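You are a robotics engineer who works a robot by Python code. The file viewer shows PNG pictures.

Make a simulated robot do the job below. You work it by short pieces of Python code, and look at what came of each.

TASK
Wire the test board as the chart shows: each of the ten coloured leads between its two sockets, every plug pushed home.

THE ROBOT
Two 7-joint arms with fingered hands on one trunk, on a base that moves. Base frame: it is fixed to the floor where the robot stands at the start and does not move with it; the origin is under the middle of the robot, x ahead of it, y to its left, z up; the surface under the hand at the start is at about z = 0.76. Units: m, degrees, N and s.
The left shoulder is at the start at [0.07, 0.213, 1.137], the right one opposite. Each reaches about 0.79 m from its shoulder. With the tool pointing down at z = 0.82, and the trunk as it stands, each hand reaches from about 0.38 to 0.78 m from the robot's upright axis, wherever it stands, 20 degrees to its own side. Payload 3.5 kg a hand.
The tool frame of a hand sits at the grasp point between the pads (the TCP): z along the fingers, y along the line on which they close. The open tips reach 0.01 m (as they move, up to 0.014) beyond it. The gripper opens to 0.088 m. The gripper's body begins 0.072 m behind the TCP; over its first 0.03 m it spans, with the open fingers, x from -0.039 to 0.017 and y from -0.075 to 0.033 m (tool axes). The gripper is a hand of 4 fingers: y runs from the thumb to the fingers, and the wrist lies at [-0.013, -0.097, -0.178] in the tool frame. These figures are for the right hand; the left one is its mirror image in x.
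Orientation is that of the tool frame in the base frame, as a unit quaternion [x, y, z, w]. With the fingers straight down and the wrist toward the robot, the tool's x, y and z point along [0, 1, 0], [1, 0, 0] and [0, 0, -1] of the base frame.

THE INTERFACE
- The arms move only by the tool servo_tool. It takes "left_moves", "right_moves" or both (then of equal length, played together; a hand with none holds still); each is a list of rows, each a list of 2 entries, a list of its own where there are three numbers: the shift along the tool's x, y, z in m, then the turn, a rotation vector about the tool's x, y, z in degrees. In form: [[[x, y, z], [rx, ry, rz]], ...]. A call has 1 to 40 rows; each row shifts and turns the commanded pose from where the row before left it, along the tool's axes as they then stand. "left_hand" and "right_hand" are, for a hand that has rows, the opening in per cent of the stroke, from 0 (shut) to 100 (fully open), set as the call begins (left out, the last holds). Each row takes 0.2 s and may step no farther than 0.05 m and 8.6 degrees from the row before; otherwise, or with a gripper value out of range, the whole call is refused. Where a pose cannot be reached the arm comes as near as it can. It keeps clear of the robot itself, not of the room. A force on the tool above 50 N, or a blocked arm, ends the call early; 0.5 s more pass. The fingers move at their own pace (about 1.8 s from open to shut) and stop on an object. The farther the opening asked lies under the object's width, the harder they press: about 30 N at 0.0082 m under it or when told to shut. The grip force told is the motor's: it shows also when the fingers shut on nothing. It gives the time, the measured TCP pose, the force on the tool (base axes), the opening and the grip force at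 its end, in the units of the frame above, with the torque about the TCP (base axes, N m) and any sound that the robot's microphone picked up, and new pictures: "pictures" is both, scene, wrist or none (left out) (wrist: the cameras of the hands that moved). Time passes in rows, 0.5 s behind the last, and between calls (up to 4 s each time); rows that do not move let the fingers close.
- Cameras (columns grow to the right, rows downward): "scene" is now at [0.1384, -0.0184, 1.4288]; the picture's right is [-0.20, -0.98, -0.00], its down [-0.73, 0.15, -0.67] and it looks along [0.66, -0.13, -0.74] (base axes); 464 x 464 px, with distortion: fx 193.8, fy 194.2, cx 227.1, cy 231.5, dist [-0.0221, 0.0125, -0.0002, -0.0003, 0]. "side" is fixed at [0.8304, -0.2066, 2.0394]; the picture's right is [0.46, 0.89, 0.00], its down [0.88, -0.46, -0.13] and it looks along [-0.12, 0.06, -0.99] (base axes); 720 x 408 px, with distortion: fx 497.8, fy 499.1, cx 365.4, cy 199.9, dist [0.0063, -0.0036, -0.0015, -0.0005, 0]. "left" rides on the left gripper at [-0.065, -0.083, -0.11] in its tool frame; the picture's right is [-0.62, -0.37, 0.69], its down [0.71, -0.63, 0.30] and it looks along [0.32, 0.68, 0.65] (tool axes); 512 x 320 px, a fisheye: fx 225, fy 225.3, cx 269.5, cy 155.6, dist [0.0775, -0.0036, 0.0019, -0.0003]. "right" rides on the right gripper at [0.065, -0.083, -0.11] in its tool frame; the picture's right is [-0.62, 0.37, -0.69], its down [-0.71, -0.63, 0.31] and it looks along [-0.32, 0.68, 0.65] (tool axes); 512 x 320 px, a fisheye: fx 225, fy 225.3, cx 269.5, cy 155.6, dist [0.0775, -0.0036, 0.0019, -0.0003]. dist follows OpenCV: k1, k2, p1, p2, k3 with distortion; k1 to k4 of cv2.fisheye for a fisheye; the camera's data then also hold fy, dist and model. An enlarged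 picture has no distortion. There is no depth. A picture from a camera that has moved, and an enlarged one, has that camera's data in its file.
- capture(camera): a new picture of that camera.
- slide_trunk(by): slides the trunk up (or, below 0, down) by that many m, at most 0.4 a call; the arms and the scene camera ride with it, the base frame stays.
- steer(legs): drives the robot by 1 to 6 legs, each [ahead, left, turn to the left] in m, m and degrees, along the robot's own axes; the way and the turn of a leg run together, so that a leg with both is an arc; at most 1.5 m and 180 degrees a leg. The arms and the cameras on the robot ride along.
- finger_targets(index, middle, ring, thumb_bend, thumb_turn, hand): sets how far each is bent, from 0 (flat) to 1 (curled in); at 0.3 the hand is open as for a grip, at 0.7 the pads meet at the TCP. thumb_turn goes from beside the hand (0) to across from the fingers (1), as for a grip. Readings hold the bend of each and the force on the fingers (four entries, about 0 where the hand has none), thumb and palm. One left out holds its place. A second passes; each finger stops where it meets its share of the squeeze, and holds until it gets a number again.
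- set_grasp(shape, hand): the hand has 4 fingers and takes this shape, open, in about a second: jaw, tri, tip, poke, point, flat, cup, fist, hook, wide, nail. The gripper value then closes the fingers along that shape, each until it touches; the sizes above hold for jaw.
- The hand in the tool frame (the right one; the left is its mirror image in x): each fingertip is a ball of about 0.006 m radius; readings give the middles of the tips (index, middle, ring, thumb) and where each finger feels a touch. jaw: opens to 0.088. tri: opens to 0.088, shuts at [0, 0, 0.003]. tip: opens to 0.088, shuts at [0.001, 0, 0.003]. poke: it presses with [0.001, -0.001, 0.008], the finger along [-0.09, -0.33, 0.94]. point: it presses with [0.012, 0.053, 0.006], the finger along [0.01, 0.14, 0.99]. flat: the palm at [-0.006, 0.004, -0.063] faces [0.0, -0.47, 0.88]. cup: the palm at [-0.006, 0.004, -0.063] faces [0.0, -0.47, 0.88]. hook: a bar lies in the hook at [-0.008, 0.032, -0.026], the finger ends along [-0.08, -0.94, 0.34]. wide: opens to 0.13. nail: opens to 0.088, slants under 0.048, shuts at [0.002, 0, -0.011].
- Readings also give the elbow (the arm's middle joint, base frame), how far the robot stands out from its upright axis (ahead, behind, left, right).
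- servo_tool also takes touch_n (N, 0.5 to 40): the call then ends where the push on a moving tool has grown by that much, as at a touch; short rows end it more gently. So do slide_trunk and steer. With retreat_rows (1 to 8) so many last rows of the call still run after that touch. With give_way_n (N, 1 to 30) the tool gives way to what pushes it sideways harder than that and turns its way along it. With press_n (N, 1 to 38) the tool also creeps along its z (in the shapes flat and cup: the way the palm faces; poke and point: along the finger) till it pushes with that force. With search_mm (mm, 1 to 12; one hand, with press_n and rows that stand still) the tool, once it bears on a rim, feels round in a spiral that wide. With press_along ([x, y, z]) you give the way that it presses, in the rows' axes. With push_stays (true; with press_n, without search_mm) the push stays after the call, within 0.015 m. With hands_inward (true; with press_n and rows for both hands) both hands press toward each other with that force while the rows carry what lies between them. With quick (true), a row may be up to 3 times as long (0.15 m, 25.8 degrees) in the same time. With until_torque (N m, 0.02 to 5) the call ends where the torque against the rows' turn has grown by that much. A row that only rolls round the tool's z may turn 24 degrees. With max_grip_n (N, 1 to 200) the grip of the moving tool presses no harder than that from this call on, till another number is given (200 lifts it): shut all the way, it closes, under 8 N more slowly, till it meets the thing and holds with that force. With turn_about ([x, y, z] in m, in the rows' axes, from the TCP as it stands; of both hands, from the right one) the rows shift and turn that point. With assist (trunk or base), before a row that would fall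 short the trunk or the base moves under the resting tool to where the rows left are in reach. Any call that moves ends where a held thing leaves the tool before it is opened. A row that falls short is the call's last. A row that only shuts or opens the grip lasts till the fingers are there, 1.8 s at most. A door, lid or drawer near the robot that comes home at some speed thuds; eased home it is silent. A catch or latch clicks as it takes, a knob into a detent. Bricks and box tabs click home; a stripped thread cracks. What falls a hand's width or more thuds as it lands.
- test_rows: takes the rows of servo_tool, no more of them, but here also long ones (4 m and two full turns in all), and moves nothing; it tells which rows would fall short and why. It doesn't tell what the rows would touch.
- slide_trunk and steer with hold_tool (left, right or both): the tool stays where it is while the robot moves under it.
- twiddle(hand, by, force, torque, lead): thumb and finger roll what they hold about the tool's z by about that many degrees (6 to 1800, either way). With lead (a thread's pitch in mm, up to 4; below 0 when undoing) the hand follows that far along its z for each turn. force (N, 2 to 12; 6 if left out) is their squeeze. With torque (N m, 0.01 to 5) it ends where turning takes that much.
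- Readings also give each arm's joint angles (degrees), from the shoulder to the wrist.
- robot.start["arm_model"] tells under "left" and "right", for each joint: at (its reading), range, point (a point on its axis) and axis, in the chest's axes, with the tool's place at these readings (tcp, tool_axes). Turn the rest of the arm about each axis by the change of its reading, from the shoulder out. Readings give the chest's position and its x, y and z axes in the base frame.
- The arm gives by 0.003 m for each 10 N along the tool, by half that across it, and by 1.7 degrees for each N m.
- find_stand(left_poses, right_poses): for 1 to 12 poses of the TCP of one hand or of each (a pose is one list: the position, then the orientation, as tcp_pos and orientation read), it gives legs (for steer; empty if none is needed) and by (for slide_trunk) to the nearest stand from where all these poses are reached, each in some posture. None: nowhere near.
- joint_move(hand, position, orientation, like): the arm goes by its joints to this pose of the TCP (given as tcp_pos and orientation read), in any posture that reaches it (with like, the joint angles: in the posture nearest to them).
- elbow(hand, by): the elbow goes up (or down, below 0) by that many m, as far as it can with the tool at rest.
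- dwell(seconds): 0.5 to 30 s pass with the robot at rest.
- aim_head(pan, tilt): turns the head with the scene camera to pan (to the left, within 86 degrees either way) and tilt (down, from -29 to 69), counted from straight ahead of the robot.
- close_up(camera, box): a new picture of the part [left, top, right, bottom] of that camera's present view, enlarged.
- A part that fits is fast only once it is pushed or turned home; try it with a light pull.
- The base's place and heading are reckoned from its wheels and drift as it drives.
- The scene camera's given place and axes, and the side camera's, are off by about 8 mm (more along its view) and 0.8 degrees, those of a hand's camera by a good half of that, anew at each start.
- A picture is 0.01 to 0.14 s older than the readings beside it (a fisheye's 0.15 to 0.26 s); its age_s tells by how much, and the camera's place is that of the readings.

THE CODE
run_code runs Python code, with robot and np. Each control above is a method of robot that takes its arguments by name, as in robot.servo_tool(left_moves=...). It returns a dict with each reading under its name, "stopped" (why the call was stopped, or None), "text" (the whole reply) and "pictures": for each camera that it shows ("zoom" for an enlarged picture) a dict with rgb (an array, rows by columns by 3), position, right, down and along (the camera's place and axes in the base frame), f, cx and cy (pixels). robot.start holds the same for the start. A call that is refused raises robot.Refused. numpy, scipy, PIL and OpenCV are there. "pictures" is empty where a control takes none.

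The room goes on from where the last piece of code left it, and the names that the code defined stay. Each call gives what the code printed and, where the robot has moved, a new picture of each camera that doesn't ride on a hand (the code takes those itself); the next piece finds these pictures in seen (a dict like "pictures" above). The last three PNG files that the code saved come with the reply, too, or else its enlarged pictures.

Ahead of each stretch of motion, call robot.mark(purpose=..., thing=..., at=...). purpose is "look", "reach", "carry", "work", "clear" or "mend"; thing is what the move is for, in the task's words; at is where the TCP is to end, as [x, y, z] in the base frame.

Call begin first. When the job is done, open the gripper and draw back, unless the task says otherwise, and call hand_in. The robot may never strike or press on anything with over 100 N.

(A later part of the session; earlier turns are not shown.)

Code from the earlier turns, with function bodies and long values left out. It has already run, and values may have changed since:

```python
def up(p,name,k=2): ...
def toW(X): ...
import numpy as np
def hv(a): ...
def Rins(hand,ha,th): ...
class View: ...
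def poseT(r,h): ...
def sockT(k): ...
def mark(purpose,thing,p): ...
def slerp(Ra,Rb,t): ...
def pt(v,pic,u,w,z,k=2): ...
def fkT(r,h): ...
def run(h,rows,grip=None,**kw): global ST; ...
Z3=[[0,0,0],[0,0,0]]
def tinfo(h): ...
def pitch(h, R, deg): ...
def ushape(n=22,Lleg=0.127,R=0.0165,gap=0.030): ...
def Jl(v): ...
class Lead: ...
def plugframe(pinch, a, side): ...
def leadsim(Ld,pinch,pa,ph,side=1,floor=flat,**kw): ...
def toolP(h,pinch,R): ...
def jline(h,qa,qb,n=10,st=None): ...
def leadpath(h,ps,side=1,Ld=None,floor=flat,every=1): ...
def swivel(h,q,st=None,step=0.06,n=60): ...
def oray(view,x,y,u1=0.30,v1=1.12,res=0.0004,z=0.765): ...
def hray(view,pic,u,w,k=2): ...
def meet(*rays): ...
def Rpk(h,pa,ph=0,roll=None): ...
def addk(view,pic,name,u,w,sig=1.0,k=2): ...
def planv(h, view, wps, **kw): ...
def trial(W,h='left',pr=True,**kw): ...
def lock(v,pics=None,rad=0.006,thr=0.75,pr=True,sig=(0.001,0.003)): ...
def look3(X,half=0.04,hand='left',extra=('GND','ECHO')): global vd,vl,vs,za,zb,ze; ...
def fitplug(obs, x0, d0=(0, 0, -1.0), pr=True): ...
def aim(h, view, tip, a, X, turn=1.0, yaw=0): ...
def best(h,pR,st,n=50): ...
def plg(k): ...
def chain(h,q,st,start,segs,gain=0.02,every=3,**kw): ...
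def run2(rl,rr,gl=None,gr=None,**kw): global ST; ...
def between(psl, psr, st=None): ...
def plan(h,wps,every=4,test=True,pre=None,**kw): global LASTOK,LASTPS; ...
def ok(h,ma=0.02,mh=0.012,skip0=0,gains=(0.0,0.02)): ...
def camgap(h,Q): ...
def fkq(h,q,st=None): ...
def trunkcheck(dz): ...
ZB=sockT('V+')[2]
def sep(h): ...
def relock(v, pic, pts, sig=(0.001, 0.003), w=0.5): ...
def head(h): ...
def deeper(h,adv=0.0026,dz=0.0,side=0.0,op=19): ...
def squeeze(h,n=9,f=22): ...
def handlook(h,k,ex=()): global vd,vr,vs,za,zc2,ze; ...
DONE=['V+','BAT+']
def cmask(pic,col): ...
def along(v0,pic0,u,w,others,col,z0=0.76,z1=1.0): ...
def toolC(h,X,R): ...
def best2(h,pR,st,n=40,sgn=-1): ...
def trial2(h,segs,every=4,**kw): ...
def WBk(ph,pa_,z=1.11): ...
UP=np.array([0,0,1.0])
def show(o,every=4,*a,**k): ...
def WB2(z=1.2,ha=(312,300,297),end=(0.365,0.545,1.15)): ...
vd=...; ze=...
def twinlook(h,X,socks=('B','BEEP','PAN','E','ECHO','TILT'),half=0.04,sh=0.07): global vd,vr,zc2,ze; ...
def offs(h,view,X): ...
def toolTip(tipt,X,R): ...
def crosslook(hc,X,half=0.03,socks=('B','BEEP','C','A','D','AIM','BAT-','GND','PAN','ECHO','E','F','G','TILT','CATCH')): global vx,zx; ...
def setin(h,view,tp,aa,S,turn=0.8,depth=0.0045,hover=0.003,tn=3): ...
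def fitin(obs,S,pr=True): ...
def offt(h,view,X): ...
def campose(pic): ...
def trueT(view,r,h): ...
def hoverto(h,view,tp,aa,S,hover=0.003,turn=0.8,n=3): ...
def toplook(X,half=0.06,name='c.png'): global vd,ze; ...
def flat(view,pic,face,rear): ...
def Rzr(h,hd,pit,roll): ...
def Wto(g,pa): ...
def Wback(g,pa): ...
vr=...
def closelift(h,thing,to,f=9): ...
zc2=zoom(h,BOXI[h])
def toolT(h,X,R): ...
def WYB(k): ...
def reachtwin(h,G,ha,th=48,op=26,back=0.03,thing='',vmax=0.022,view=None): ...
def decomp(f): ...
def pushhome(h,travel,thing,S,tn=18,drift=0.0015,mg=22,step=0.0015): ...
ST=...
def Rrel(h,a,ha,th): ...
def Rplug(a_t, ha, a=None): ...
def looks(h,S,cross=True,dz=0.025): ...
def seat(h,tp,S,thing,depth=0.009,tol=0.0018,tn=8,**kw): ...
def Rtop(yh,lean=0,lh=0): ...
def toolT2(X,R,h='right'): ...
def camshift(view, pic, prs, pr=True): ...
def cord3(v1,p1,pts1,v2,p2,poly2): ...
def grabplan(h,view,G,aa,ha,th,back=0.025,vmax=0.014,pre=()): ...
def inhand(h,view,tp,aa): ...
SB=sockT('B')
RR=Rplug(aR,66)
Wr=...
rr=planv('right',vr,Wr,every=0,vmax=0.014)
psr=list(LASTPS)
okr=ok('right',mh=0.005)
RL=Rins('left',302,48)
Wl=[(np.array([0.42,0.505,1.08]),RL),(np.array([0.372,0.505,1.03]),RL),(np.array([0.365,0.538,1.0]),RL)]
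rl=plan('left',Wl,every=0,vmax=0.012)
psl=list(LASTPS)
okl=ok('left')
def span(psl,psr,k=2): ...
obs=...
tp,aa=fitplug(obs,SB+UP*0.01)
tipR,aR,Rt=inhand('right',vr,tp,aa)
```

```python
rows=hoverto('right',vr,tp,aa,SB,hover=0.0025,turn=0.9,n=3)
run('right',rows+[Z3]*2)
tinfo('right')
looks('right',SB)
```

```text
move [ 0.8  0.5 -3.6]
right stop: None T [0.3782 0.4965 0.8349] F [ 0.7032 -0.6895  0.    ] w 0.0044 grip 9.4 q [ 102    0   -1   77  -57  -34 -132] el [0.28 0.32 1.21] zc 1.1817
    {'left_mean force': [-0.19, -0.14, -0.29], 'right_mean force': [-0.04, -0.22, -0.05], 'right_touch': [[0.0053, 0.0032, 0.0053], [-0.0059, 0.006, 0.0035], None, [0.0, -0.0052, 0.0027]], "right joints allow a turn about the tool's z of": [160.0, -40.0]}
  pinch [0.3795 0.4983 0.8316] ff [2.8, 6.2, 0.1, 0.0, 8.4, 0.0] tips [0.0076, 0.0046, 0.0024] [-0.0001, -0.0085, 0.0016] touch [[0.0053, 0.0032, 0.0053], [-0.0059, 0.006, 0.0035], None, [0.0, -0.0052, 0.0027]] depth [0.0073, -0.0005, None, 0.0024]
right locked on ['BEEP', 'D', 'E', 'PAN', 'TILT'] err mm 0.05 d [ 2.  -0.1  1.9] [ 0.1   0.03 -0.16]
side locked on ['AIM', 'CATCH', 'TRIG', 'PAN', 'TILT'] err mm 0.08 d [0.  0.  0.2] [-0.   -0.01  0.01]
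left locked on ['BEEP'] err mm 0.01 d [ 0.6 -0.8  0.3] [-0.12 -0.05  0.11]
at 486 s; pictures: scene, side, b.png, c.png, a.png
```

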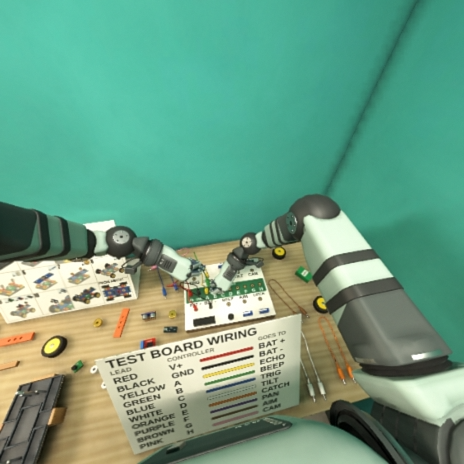

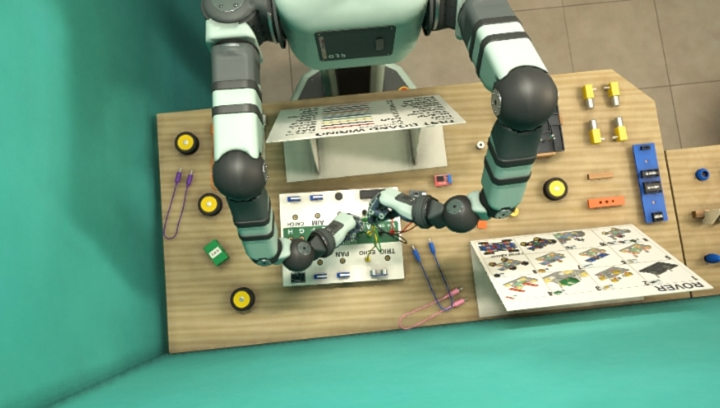

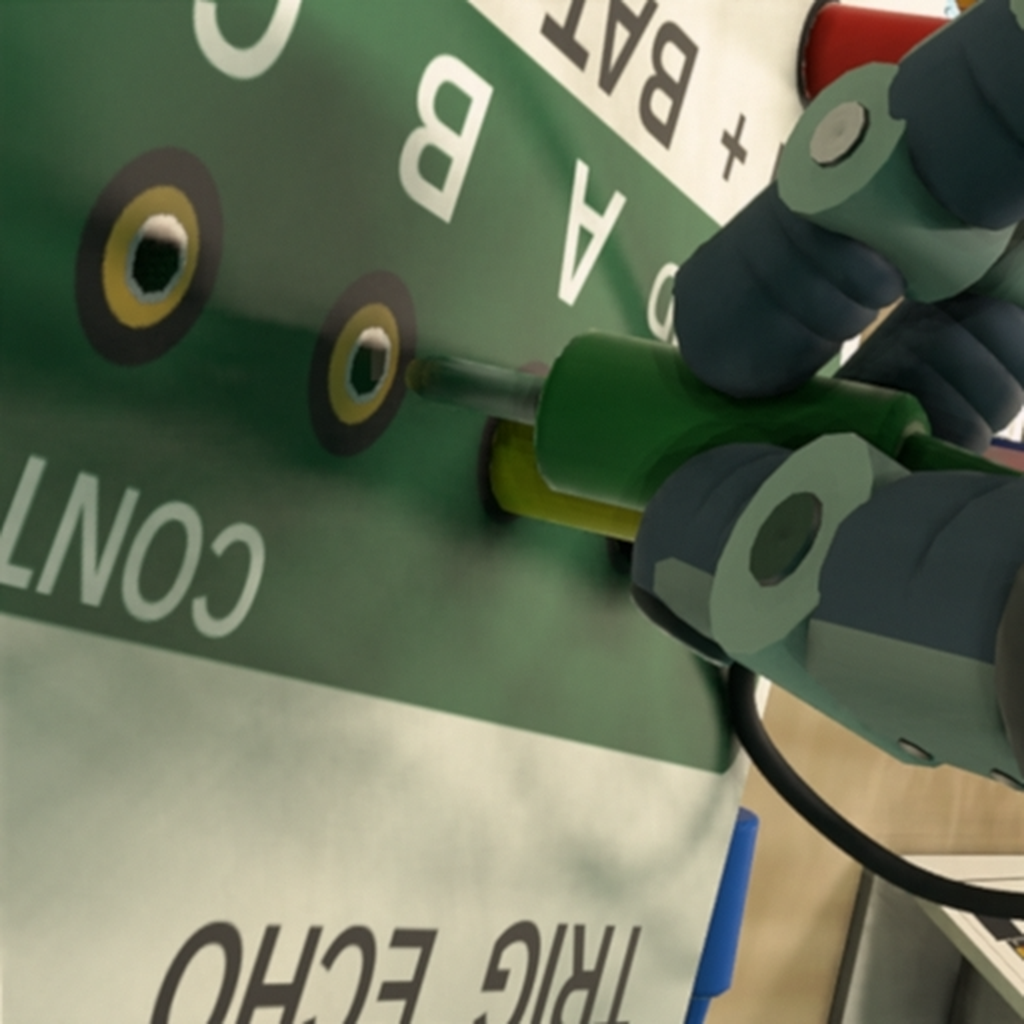

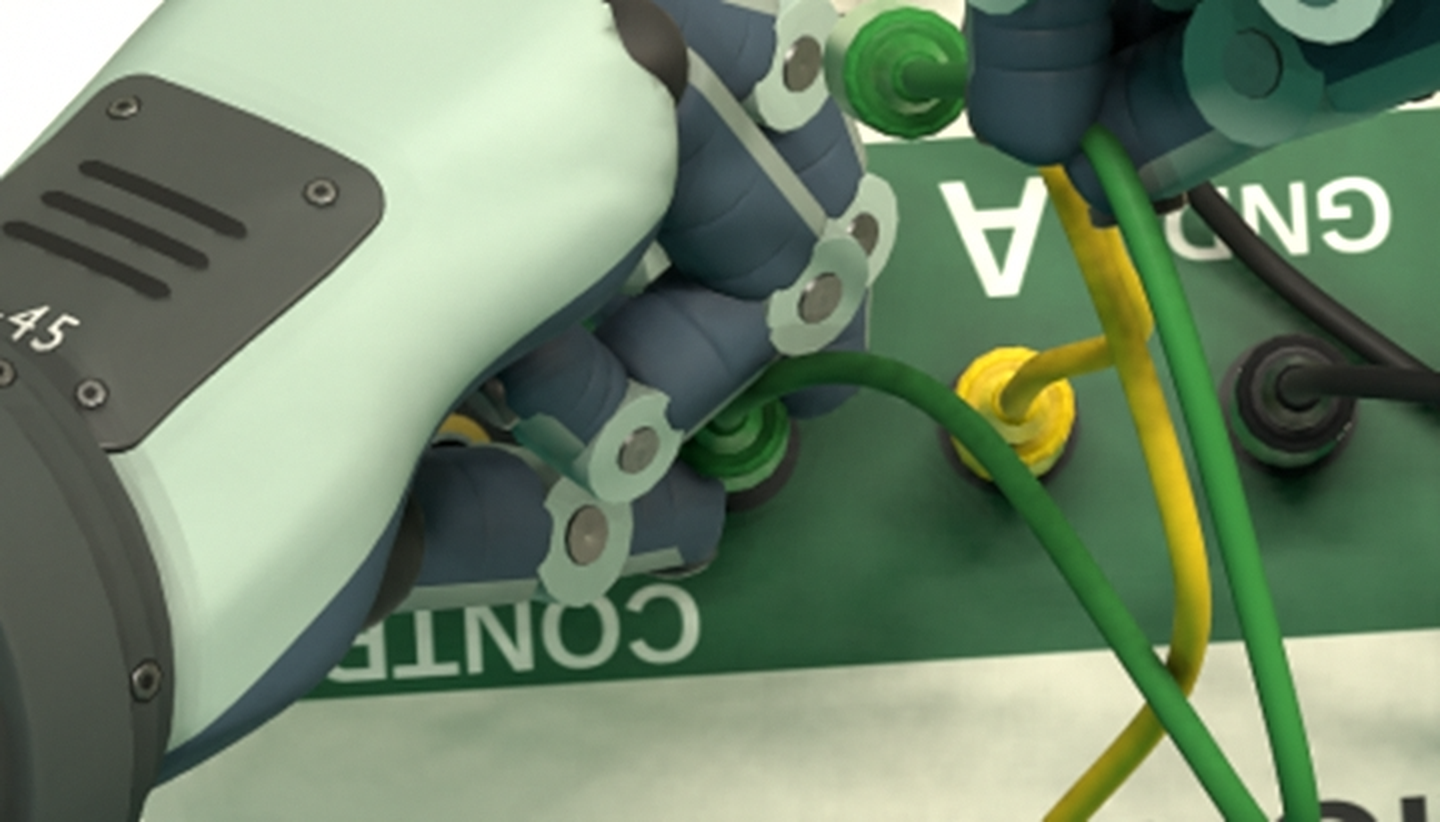

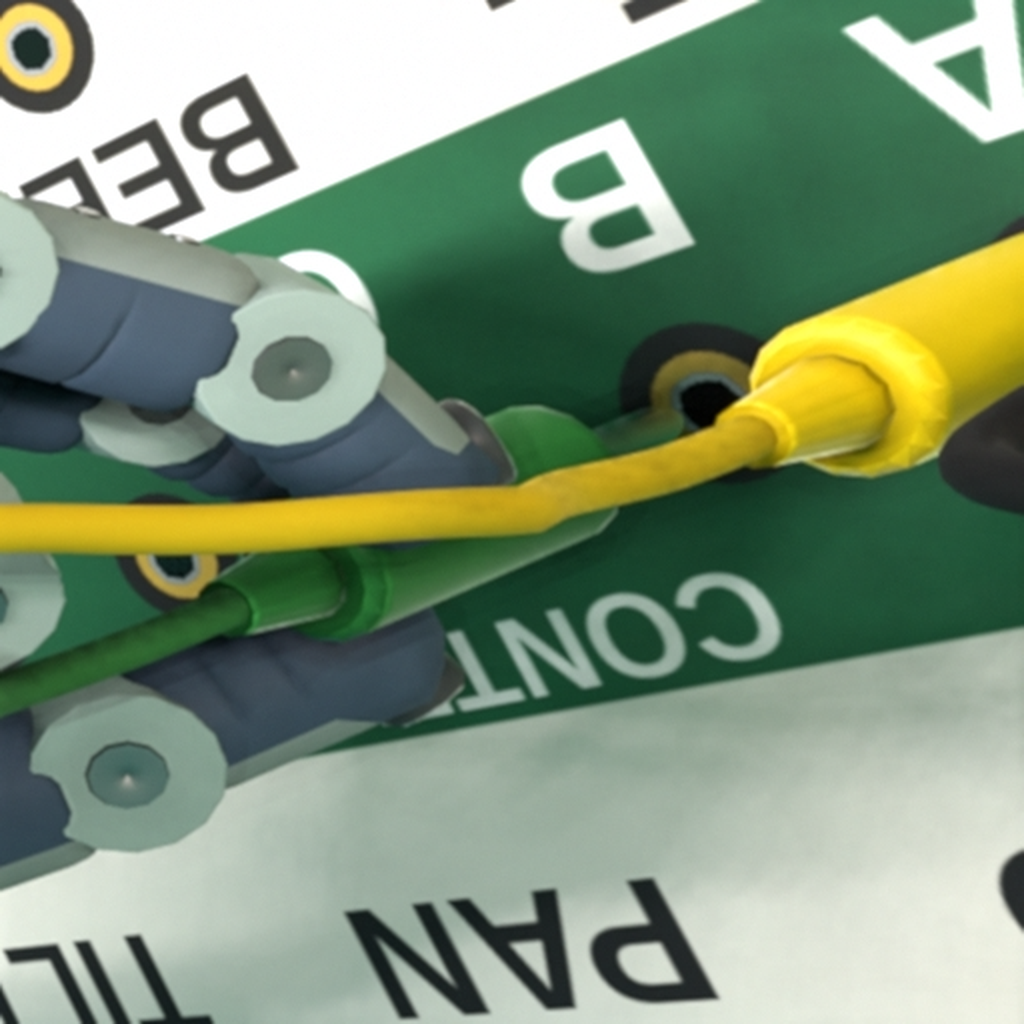

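```python
relock(vr,zc2,{'B':(369,362),'C':(157,258)})
relock(vx,zx,{'B':(708,399),'C':(178,565),'BEEP':(31,47)})
obs=[(vr,zc2,'tip',407,372),(vr,zc2,'face',567,410),(vr,zc2,'rear',900,468),(vd,ze,'rear',733,420),(vx,zx,'tip',684,419),(vx,zx,'rear',322,572),(vx,zx,'boot',228,608)]
tp,aa=fitplug(obs,SB+UP*0.003)
if seat('right',tp,SB,'green plug into socket B'): looks('right',SB)
```

```text
relock right [2.3 0.2 2.2] [-0.14  0.31 -0.22] {'B': [-0.7, 1.0], 'C': [-1.3, -2.0]}
relock left [ 0.7 -1.7 -0. ] [0.04 0.04 0.17] {'B': [-3.9, 5.6], 'C': [228.6, -76.0], 'BEEP': [-2.1, 0.6]}
plug tip [0.3815 0.5015 0.8014] dir [-0.001  0.    -1.   ] tilt 0.1 heading 168 max res mm 0.85
offset mm [-0.2 -0.5 -3.8]
right stop: None T [0.3789 0.4972 0.822 ] F [0.6895 0.7032 4.6   ] w 0.0043 grip 8.8 q [ 100    1   -1   74  -57  -34 -132] el [0.28 0.31 1.2 ] zc 1.1819
    {'right_touch': [[0.005, 0.0015, 0.004], [-0.0062, 0.0054, 0.0031], None, [-0.0002, -0.0049, 0.0028]], "right joints allow a turn about the tool's z of": [170.0, -40.0]}
  pinch [0.3802 0.499  0.8187] ff [2.9, 6.9, 0.0, 0.1, 9.2, 0.0] tips [0.0076, 0.0046, 0.0024] [-0.0001, -0.0085, 0.0016] touch [[0.005, 0.0015, 0.004], [-0.0062, 0.0054, 0.0031], None, [-0.0002, -0.0049, 0.0028]] depth [0.0061, -0.001, None, 0.0023]
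right locked on ['BEEP', 'D', 'E', 'PAN', 'TILT', 'C'] err mm 0.08 d [1.2 0.  2. ] [-0.05  0.14 -0.02]
side locked on ['AIM', 'CATCH', 'TRIG', 'PAN', 'TILT'] err mm 0.08 d [0.  0.  0.2] [-0.   -0.01  0.01]
left locked on ['BEEP'] err mm 0.01 d [ 0.7 -0.7  0.2] [-0.1  -0.07  0.11]
at 488 s; pictures: scene, side, b.png, c.png, a.png
```

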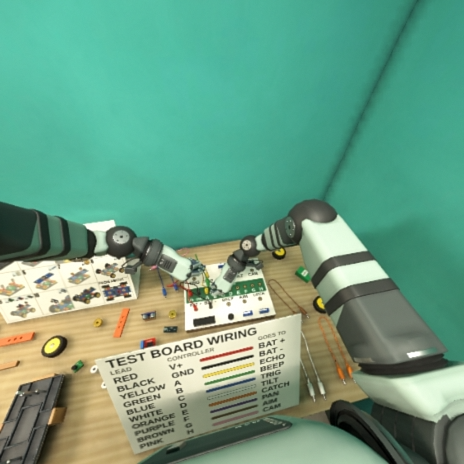

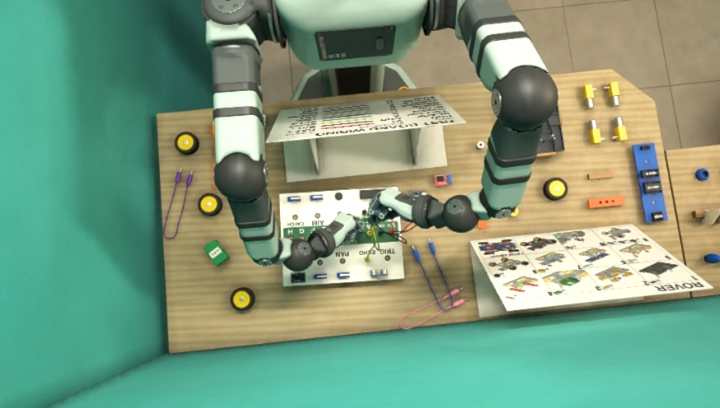

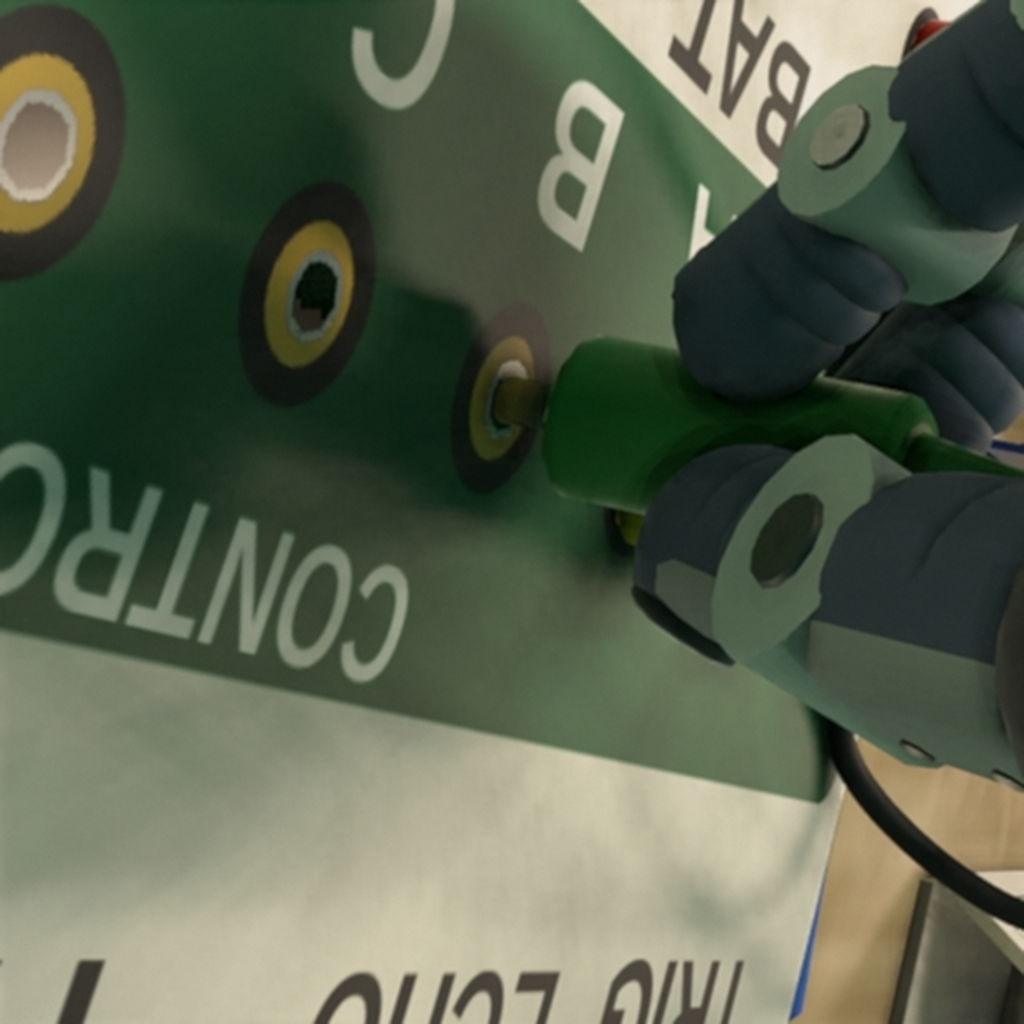

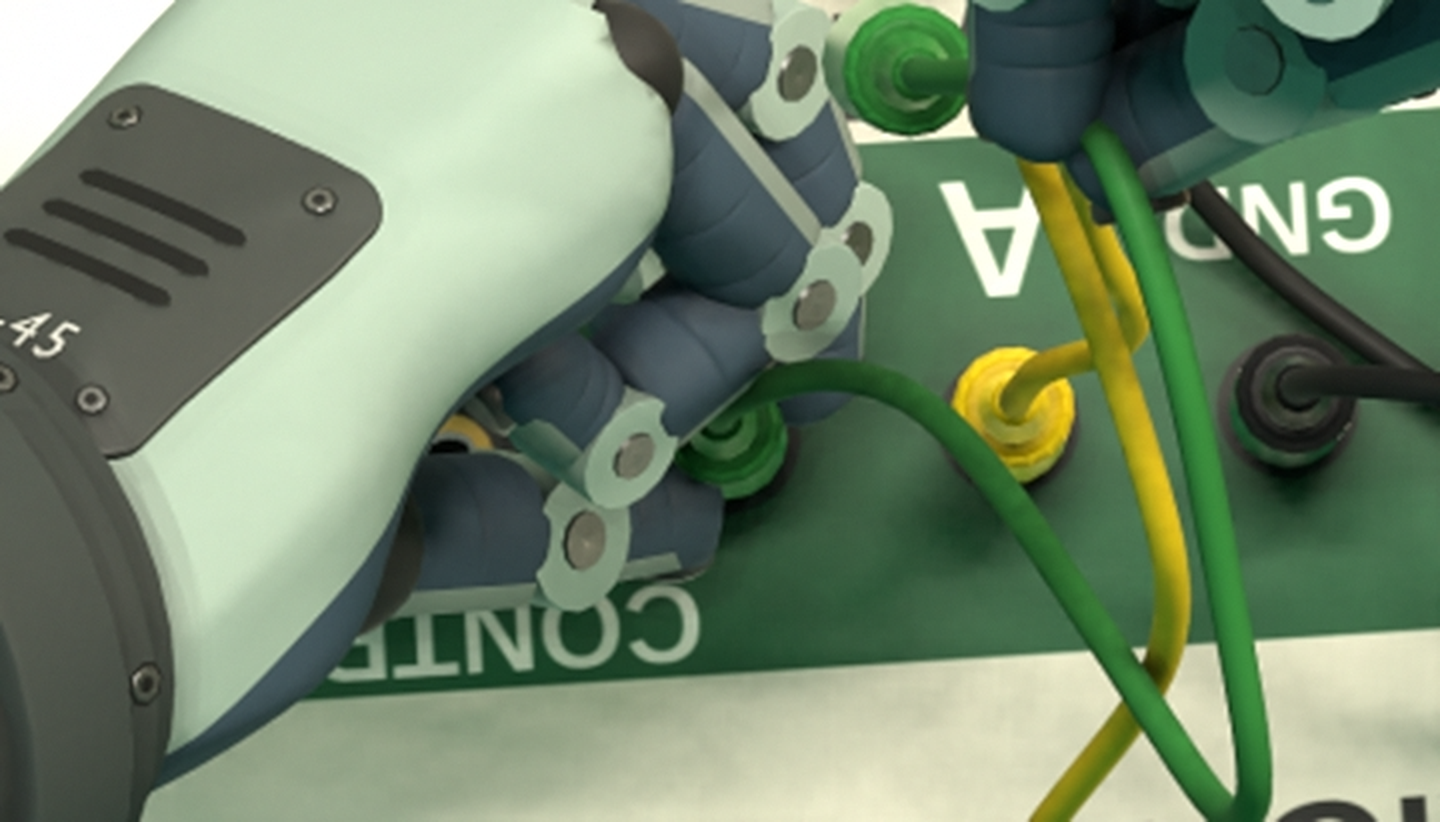

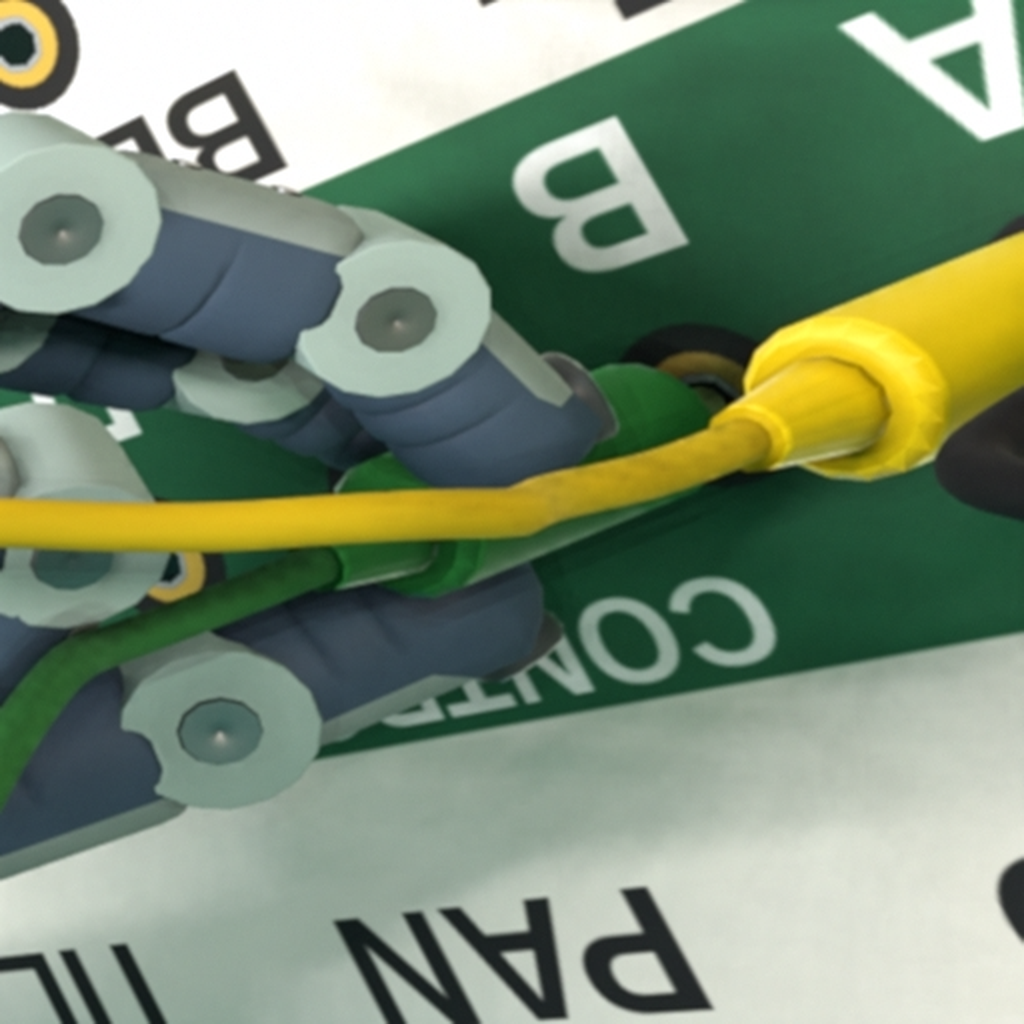

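```python
pushhome('right',0.012,'green plug in socket B',SB,tn=13,drift=0.001,mg=14)
looks('right',SB,cross=False,dz=0.02)
vs=View('scene'); zs=vs.zoomat(toW(np.array([0.38,0.52,0.92])),0.11); lock(vs); up(zs,'a.png',2)
```

```text
right stop: None T [0.3775 0.4978 0.8148] F [-2.0823 -0.7169 12.5   ] w 0.0033 grip 14.1 q [  98    1   -1   73  -57  -35 -132] el [0.28 0.31 1.19] zc 1.181
    {'right_touch': [[0.0043, 0.0039, 0.0056], [-0.0051, 0.0061, 0.0032], None, [-0.0011, -0.0058, 0.0026]], "right joints allow a turn about the tool's z of": [170.0, -40.0], 'heard': 'snap'}
HEARD snap
  pinch [0.3788 0.4997 0.8115] ff [7.1, 11.5, 0.0, 0.0, 14.7, 0.0] tips [0.0074, 0.0038, 0.002] [-0.0001, -0.0085, 0.0016] touch [[0.0043, 0.0039, 0.0056], [-0.0051, 0.0061, 0.0032], None, [-0.0011, -0.0058, 0.0026]] depth [0.007, -0.0003, None, 0.0016]
right locked on ['BEEP', 'PAN', 'D', 'E', 'TRIG', 'C'] err mm 0.14 d [1.6 0.5 1.1] [-0.06  0.06 -0.19]
side locked on ['AIM', 'CATCH', 'TRIG', 'PAN', 'TILT'] err mm 0.07 d [0.  0.  0.2] [-0.   -0.01  0.01]
scene locked on ['E', 'BEEP', 'TRIG'] err mm 0.03 d [-0.1 -0.   0. ] [-0.01  0.01 -0.01]
at 490 s; pictures: scene, side, b.png, c.png, a.png
```

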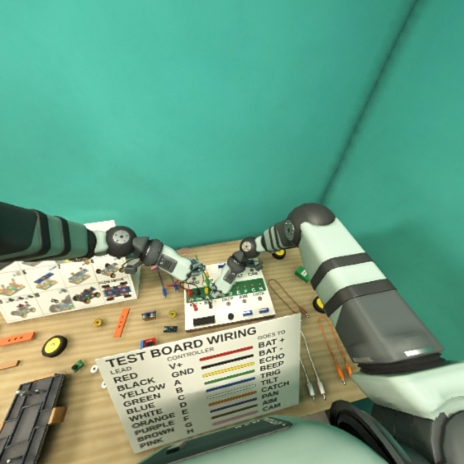

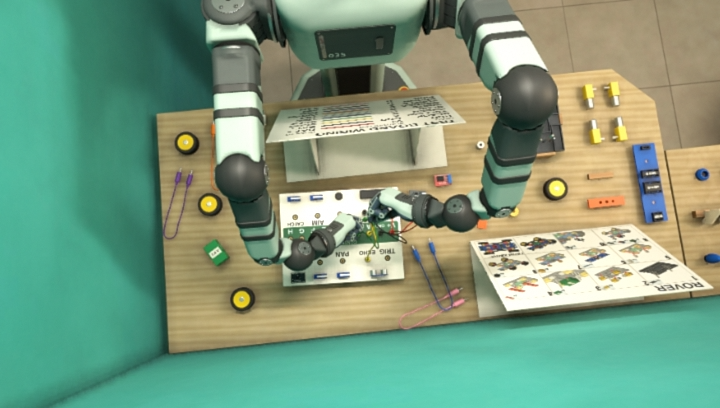

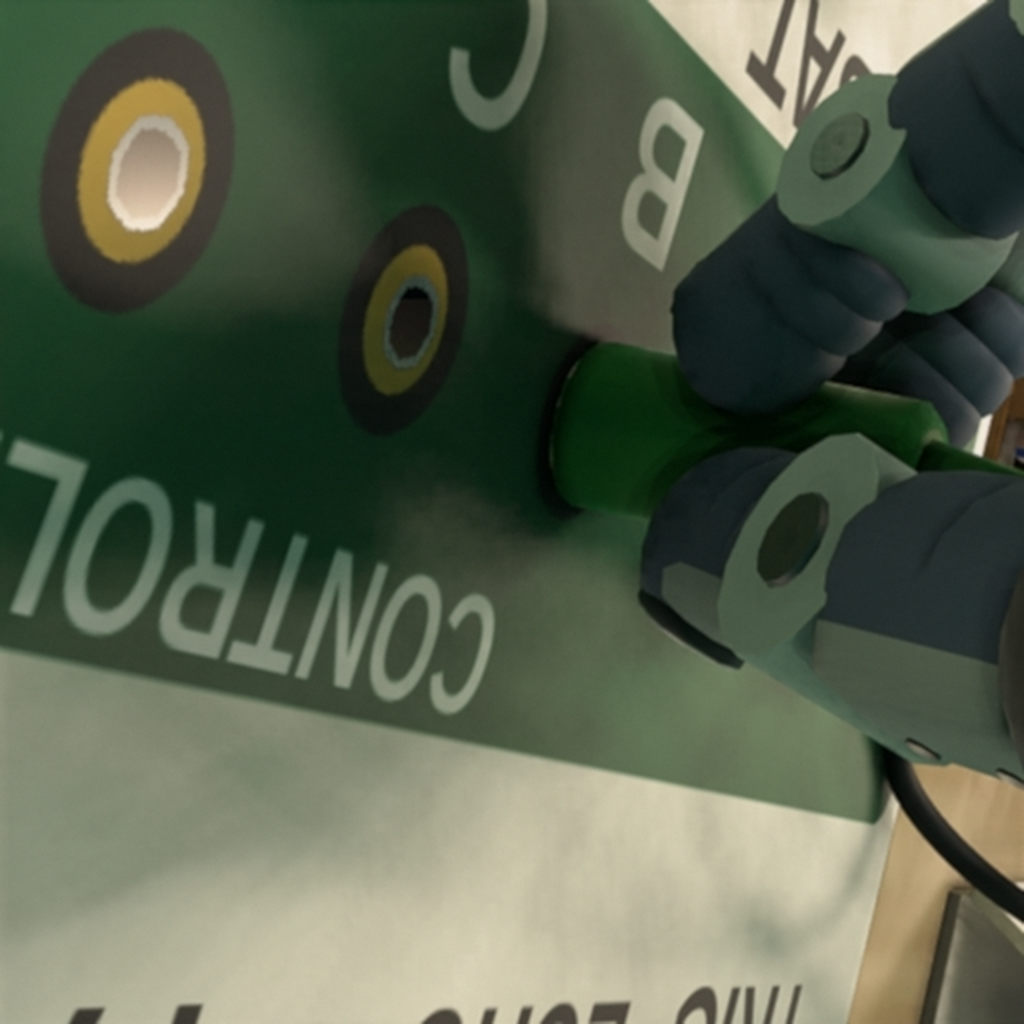

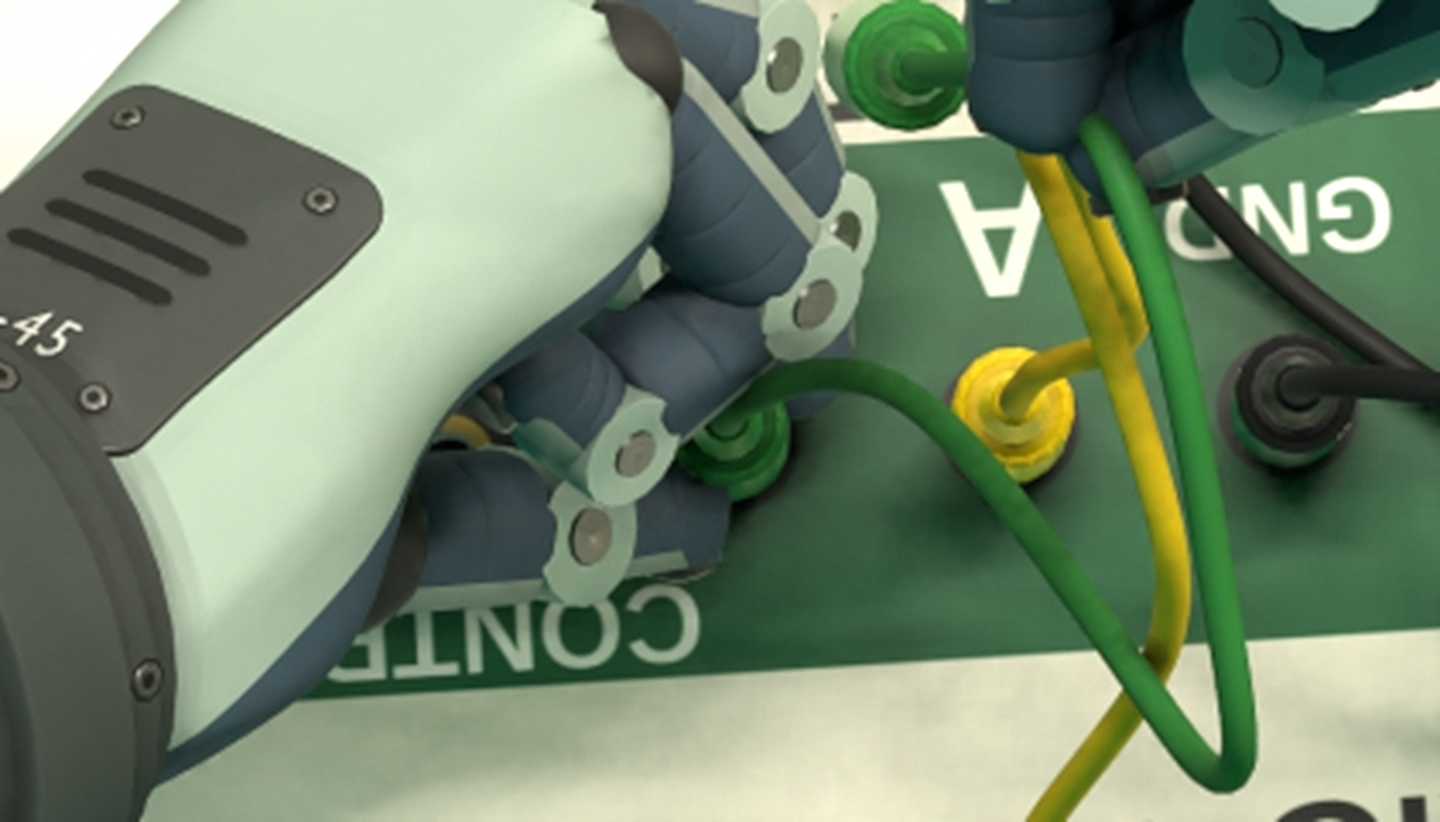

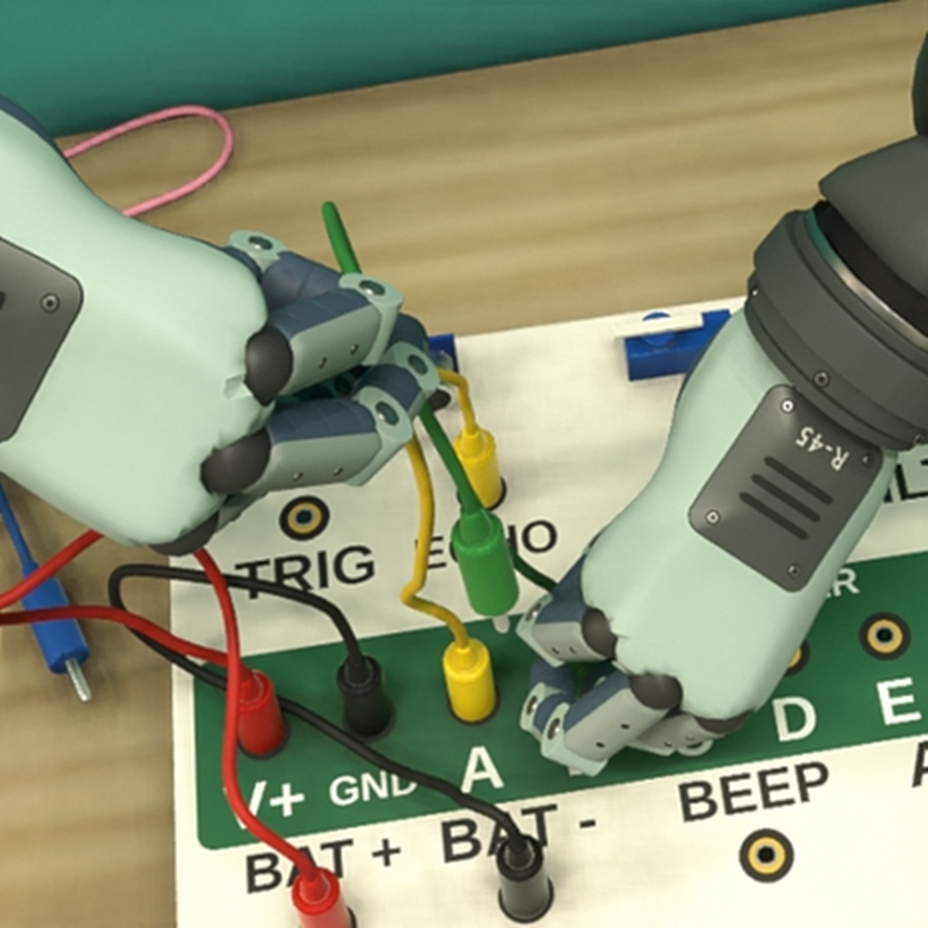

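```python
DONE.append('B')
p0,R0=poseT(ST,'right'); b=-hv(66)
Wr=[(p0+b*0.007+UP*0.012,R0),(p0+b*0.04+UP*0.04,R0),(np.array([0.325,0.425,0.895]),Rins('right',66,46)),(np.array([0.312,0.432,0.918]),Rins('right',66,48))]
rr=plan('right',Wr,every=0,vmax=0.014); psr=list(LASTPS); okr=ok('right',mh=0.0,skip0=2)
pl,Rl=poseT(ST,'left')
rl=plan('left',[(np.array([0.335,0.503,0.99]),Rl)],every=0,vmax=0.007); psl=list(LASTPS); okl=ok('left')
print(okr,okl,len(rl),len(rr)); k=len(rr)-len(rl)
m=between([poseT(ST,'left')]*k+psl,psr)
if okr and okl and m>0.02:
    mark('clear','green plug in socket B',psr[-1][0])
    run('right',[Z3]*2+rr[:k],grip=28)
    if not ST['stopped']:
        mark('reach','green lead, second plug',psr[-1][0])
        run2(rl,rr[k:])
```

```text
gain 0.0 arm 0.095 chart @0 hand 0.002 plugs @0 maxerr 0.000 end q [ 116    7  -15  102  -71  -34 -156]
gain 0.02 arm 0.096 chart @0 hand 0.002 plugs @0 maxerr 0.000 end q [ 118   13   -8  104  -60  -38 -160]
14 rows: every row is in reach
gain 0.0 arm 0.155 chart @8 hand 0.093 chart @8 maxerr 0.000 end q [ 129   -1    3  107  -60  -20 -138]
gain 0.02 arm 0.155 chart @8 hand 0.093 chart @8 maxerr 0.000 end q [ 127   13   18  110  -39  -26 -146]
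9 rows: every row is in reach
True True 9 14
arms apart 0.061 @13
right stop: None T [0.3648 0.4625 0.8472] F [-0.3002 -0.8717 -0.6   ] w 0.0237 grip 0.0 q [ 106    2   -6   84  -60  -34 -136] el [0.27 0.3  1.24] zc 1.1808
    {"right joints allow a turn about the tool's z of": [160.0, -40.0]}
left stop: None T [0.3363 0.5015 0.9892] F [-0.8349  0.2072  0.5   ] w 0.0 grip 6.7 q [ 129   -2    4  108  -60  -20 -138] el [0.23 0.73 1.35] zc 1.1808
    {"left joints allow a turn about the tool's z of": [30.0, -140.0], "right joints allow a turn about the tool's z of": [180.0, -20.0]}
right stop: None T [0.3124 0.4296 0.9122] F [ 0.1685  0.3894 -0.2   ] w 0.0237 grip 0.0 q [ 116    6  -16  103  -71  -34 -157] el [0.25 0.28 1.29] zc 1.1808
    {"left joints allow a turn about the tool's z of": [30.0, -140.0], "right joints allow a turn about the tool's z of": [180.0, -20.0]}
at 496 s; pictures: scene, side
```

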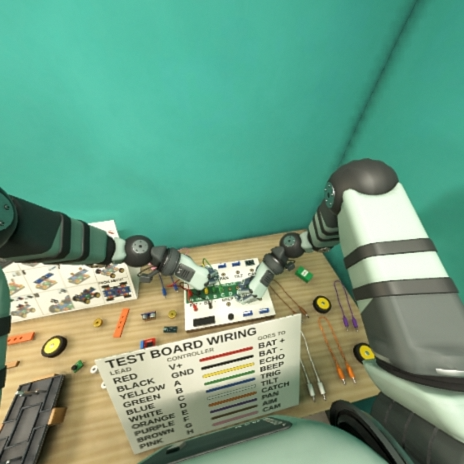

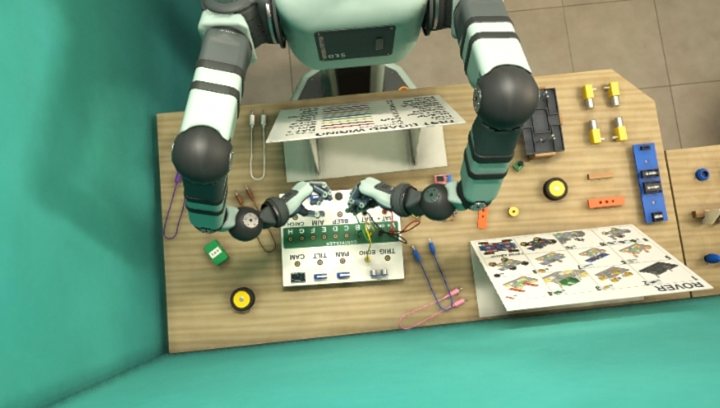

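```python
vs=View('scene'); zs=vs.zoomat(toW(np.array([0.34,0.48,0.92])),0.09); lock(vs); up(zs,'a.png',2)
twinlook('right',(0.327,0.485,0.915),half=0.05,sh=0.06)
```

```text
scene locked on ['D', 'E', 'BEEP', 'PAN', 'TILT'] err mm 0.05 d [-0.1  0.   0.1] [-0.01  0.01 -0.  ]
right locked on ['C', 'D', 'E', 'PAN', 'TILT'] err mm 0.05 d [1.8 1.5 0. ] [-0.01 -0.04 -0.12]
side locked on ['C', 'D', 'E', 'F', 'G', 'H', 'CATCH', 'TRIG', 'PAN', 'TILT', 'CAM', 'BEEP'] err mm 0.09 d [0.1 0.  0.3] [ 0.   -0.    0.03]
at 496 s; pictures: a.png, b.png, c.png
```

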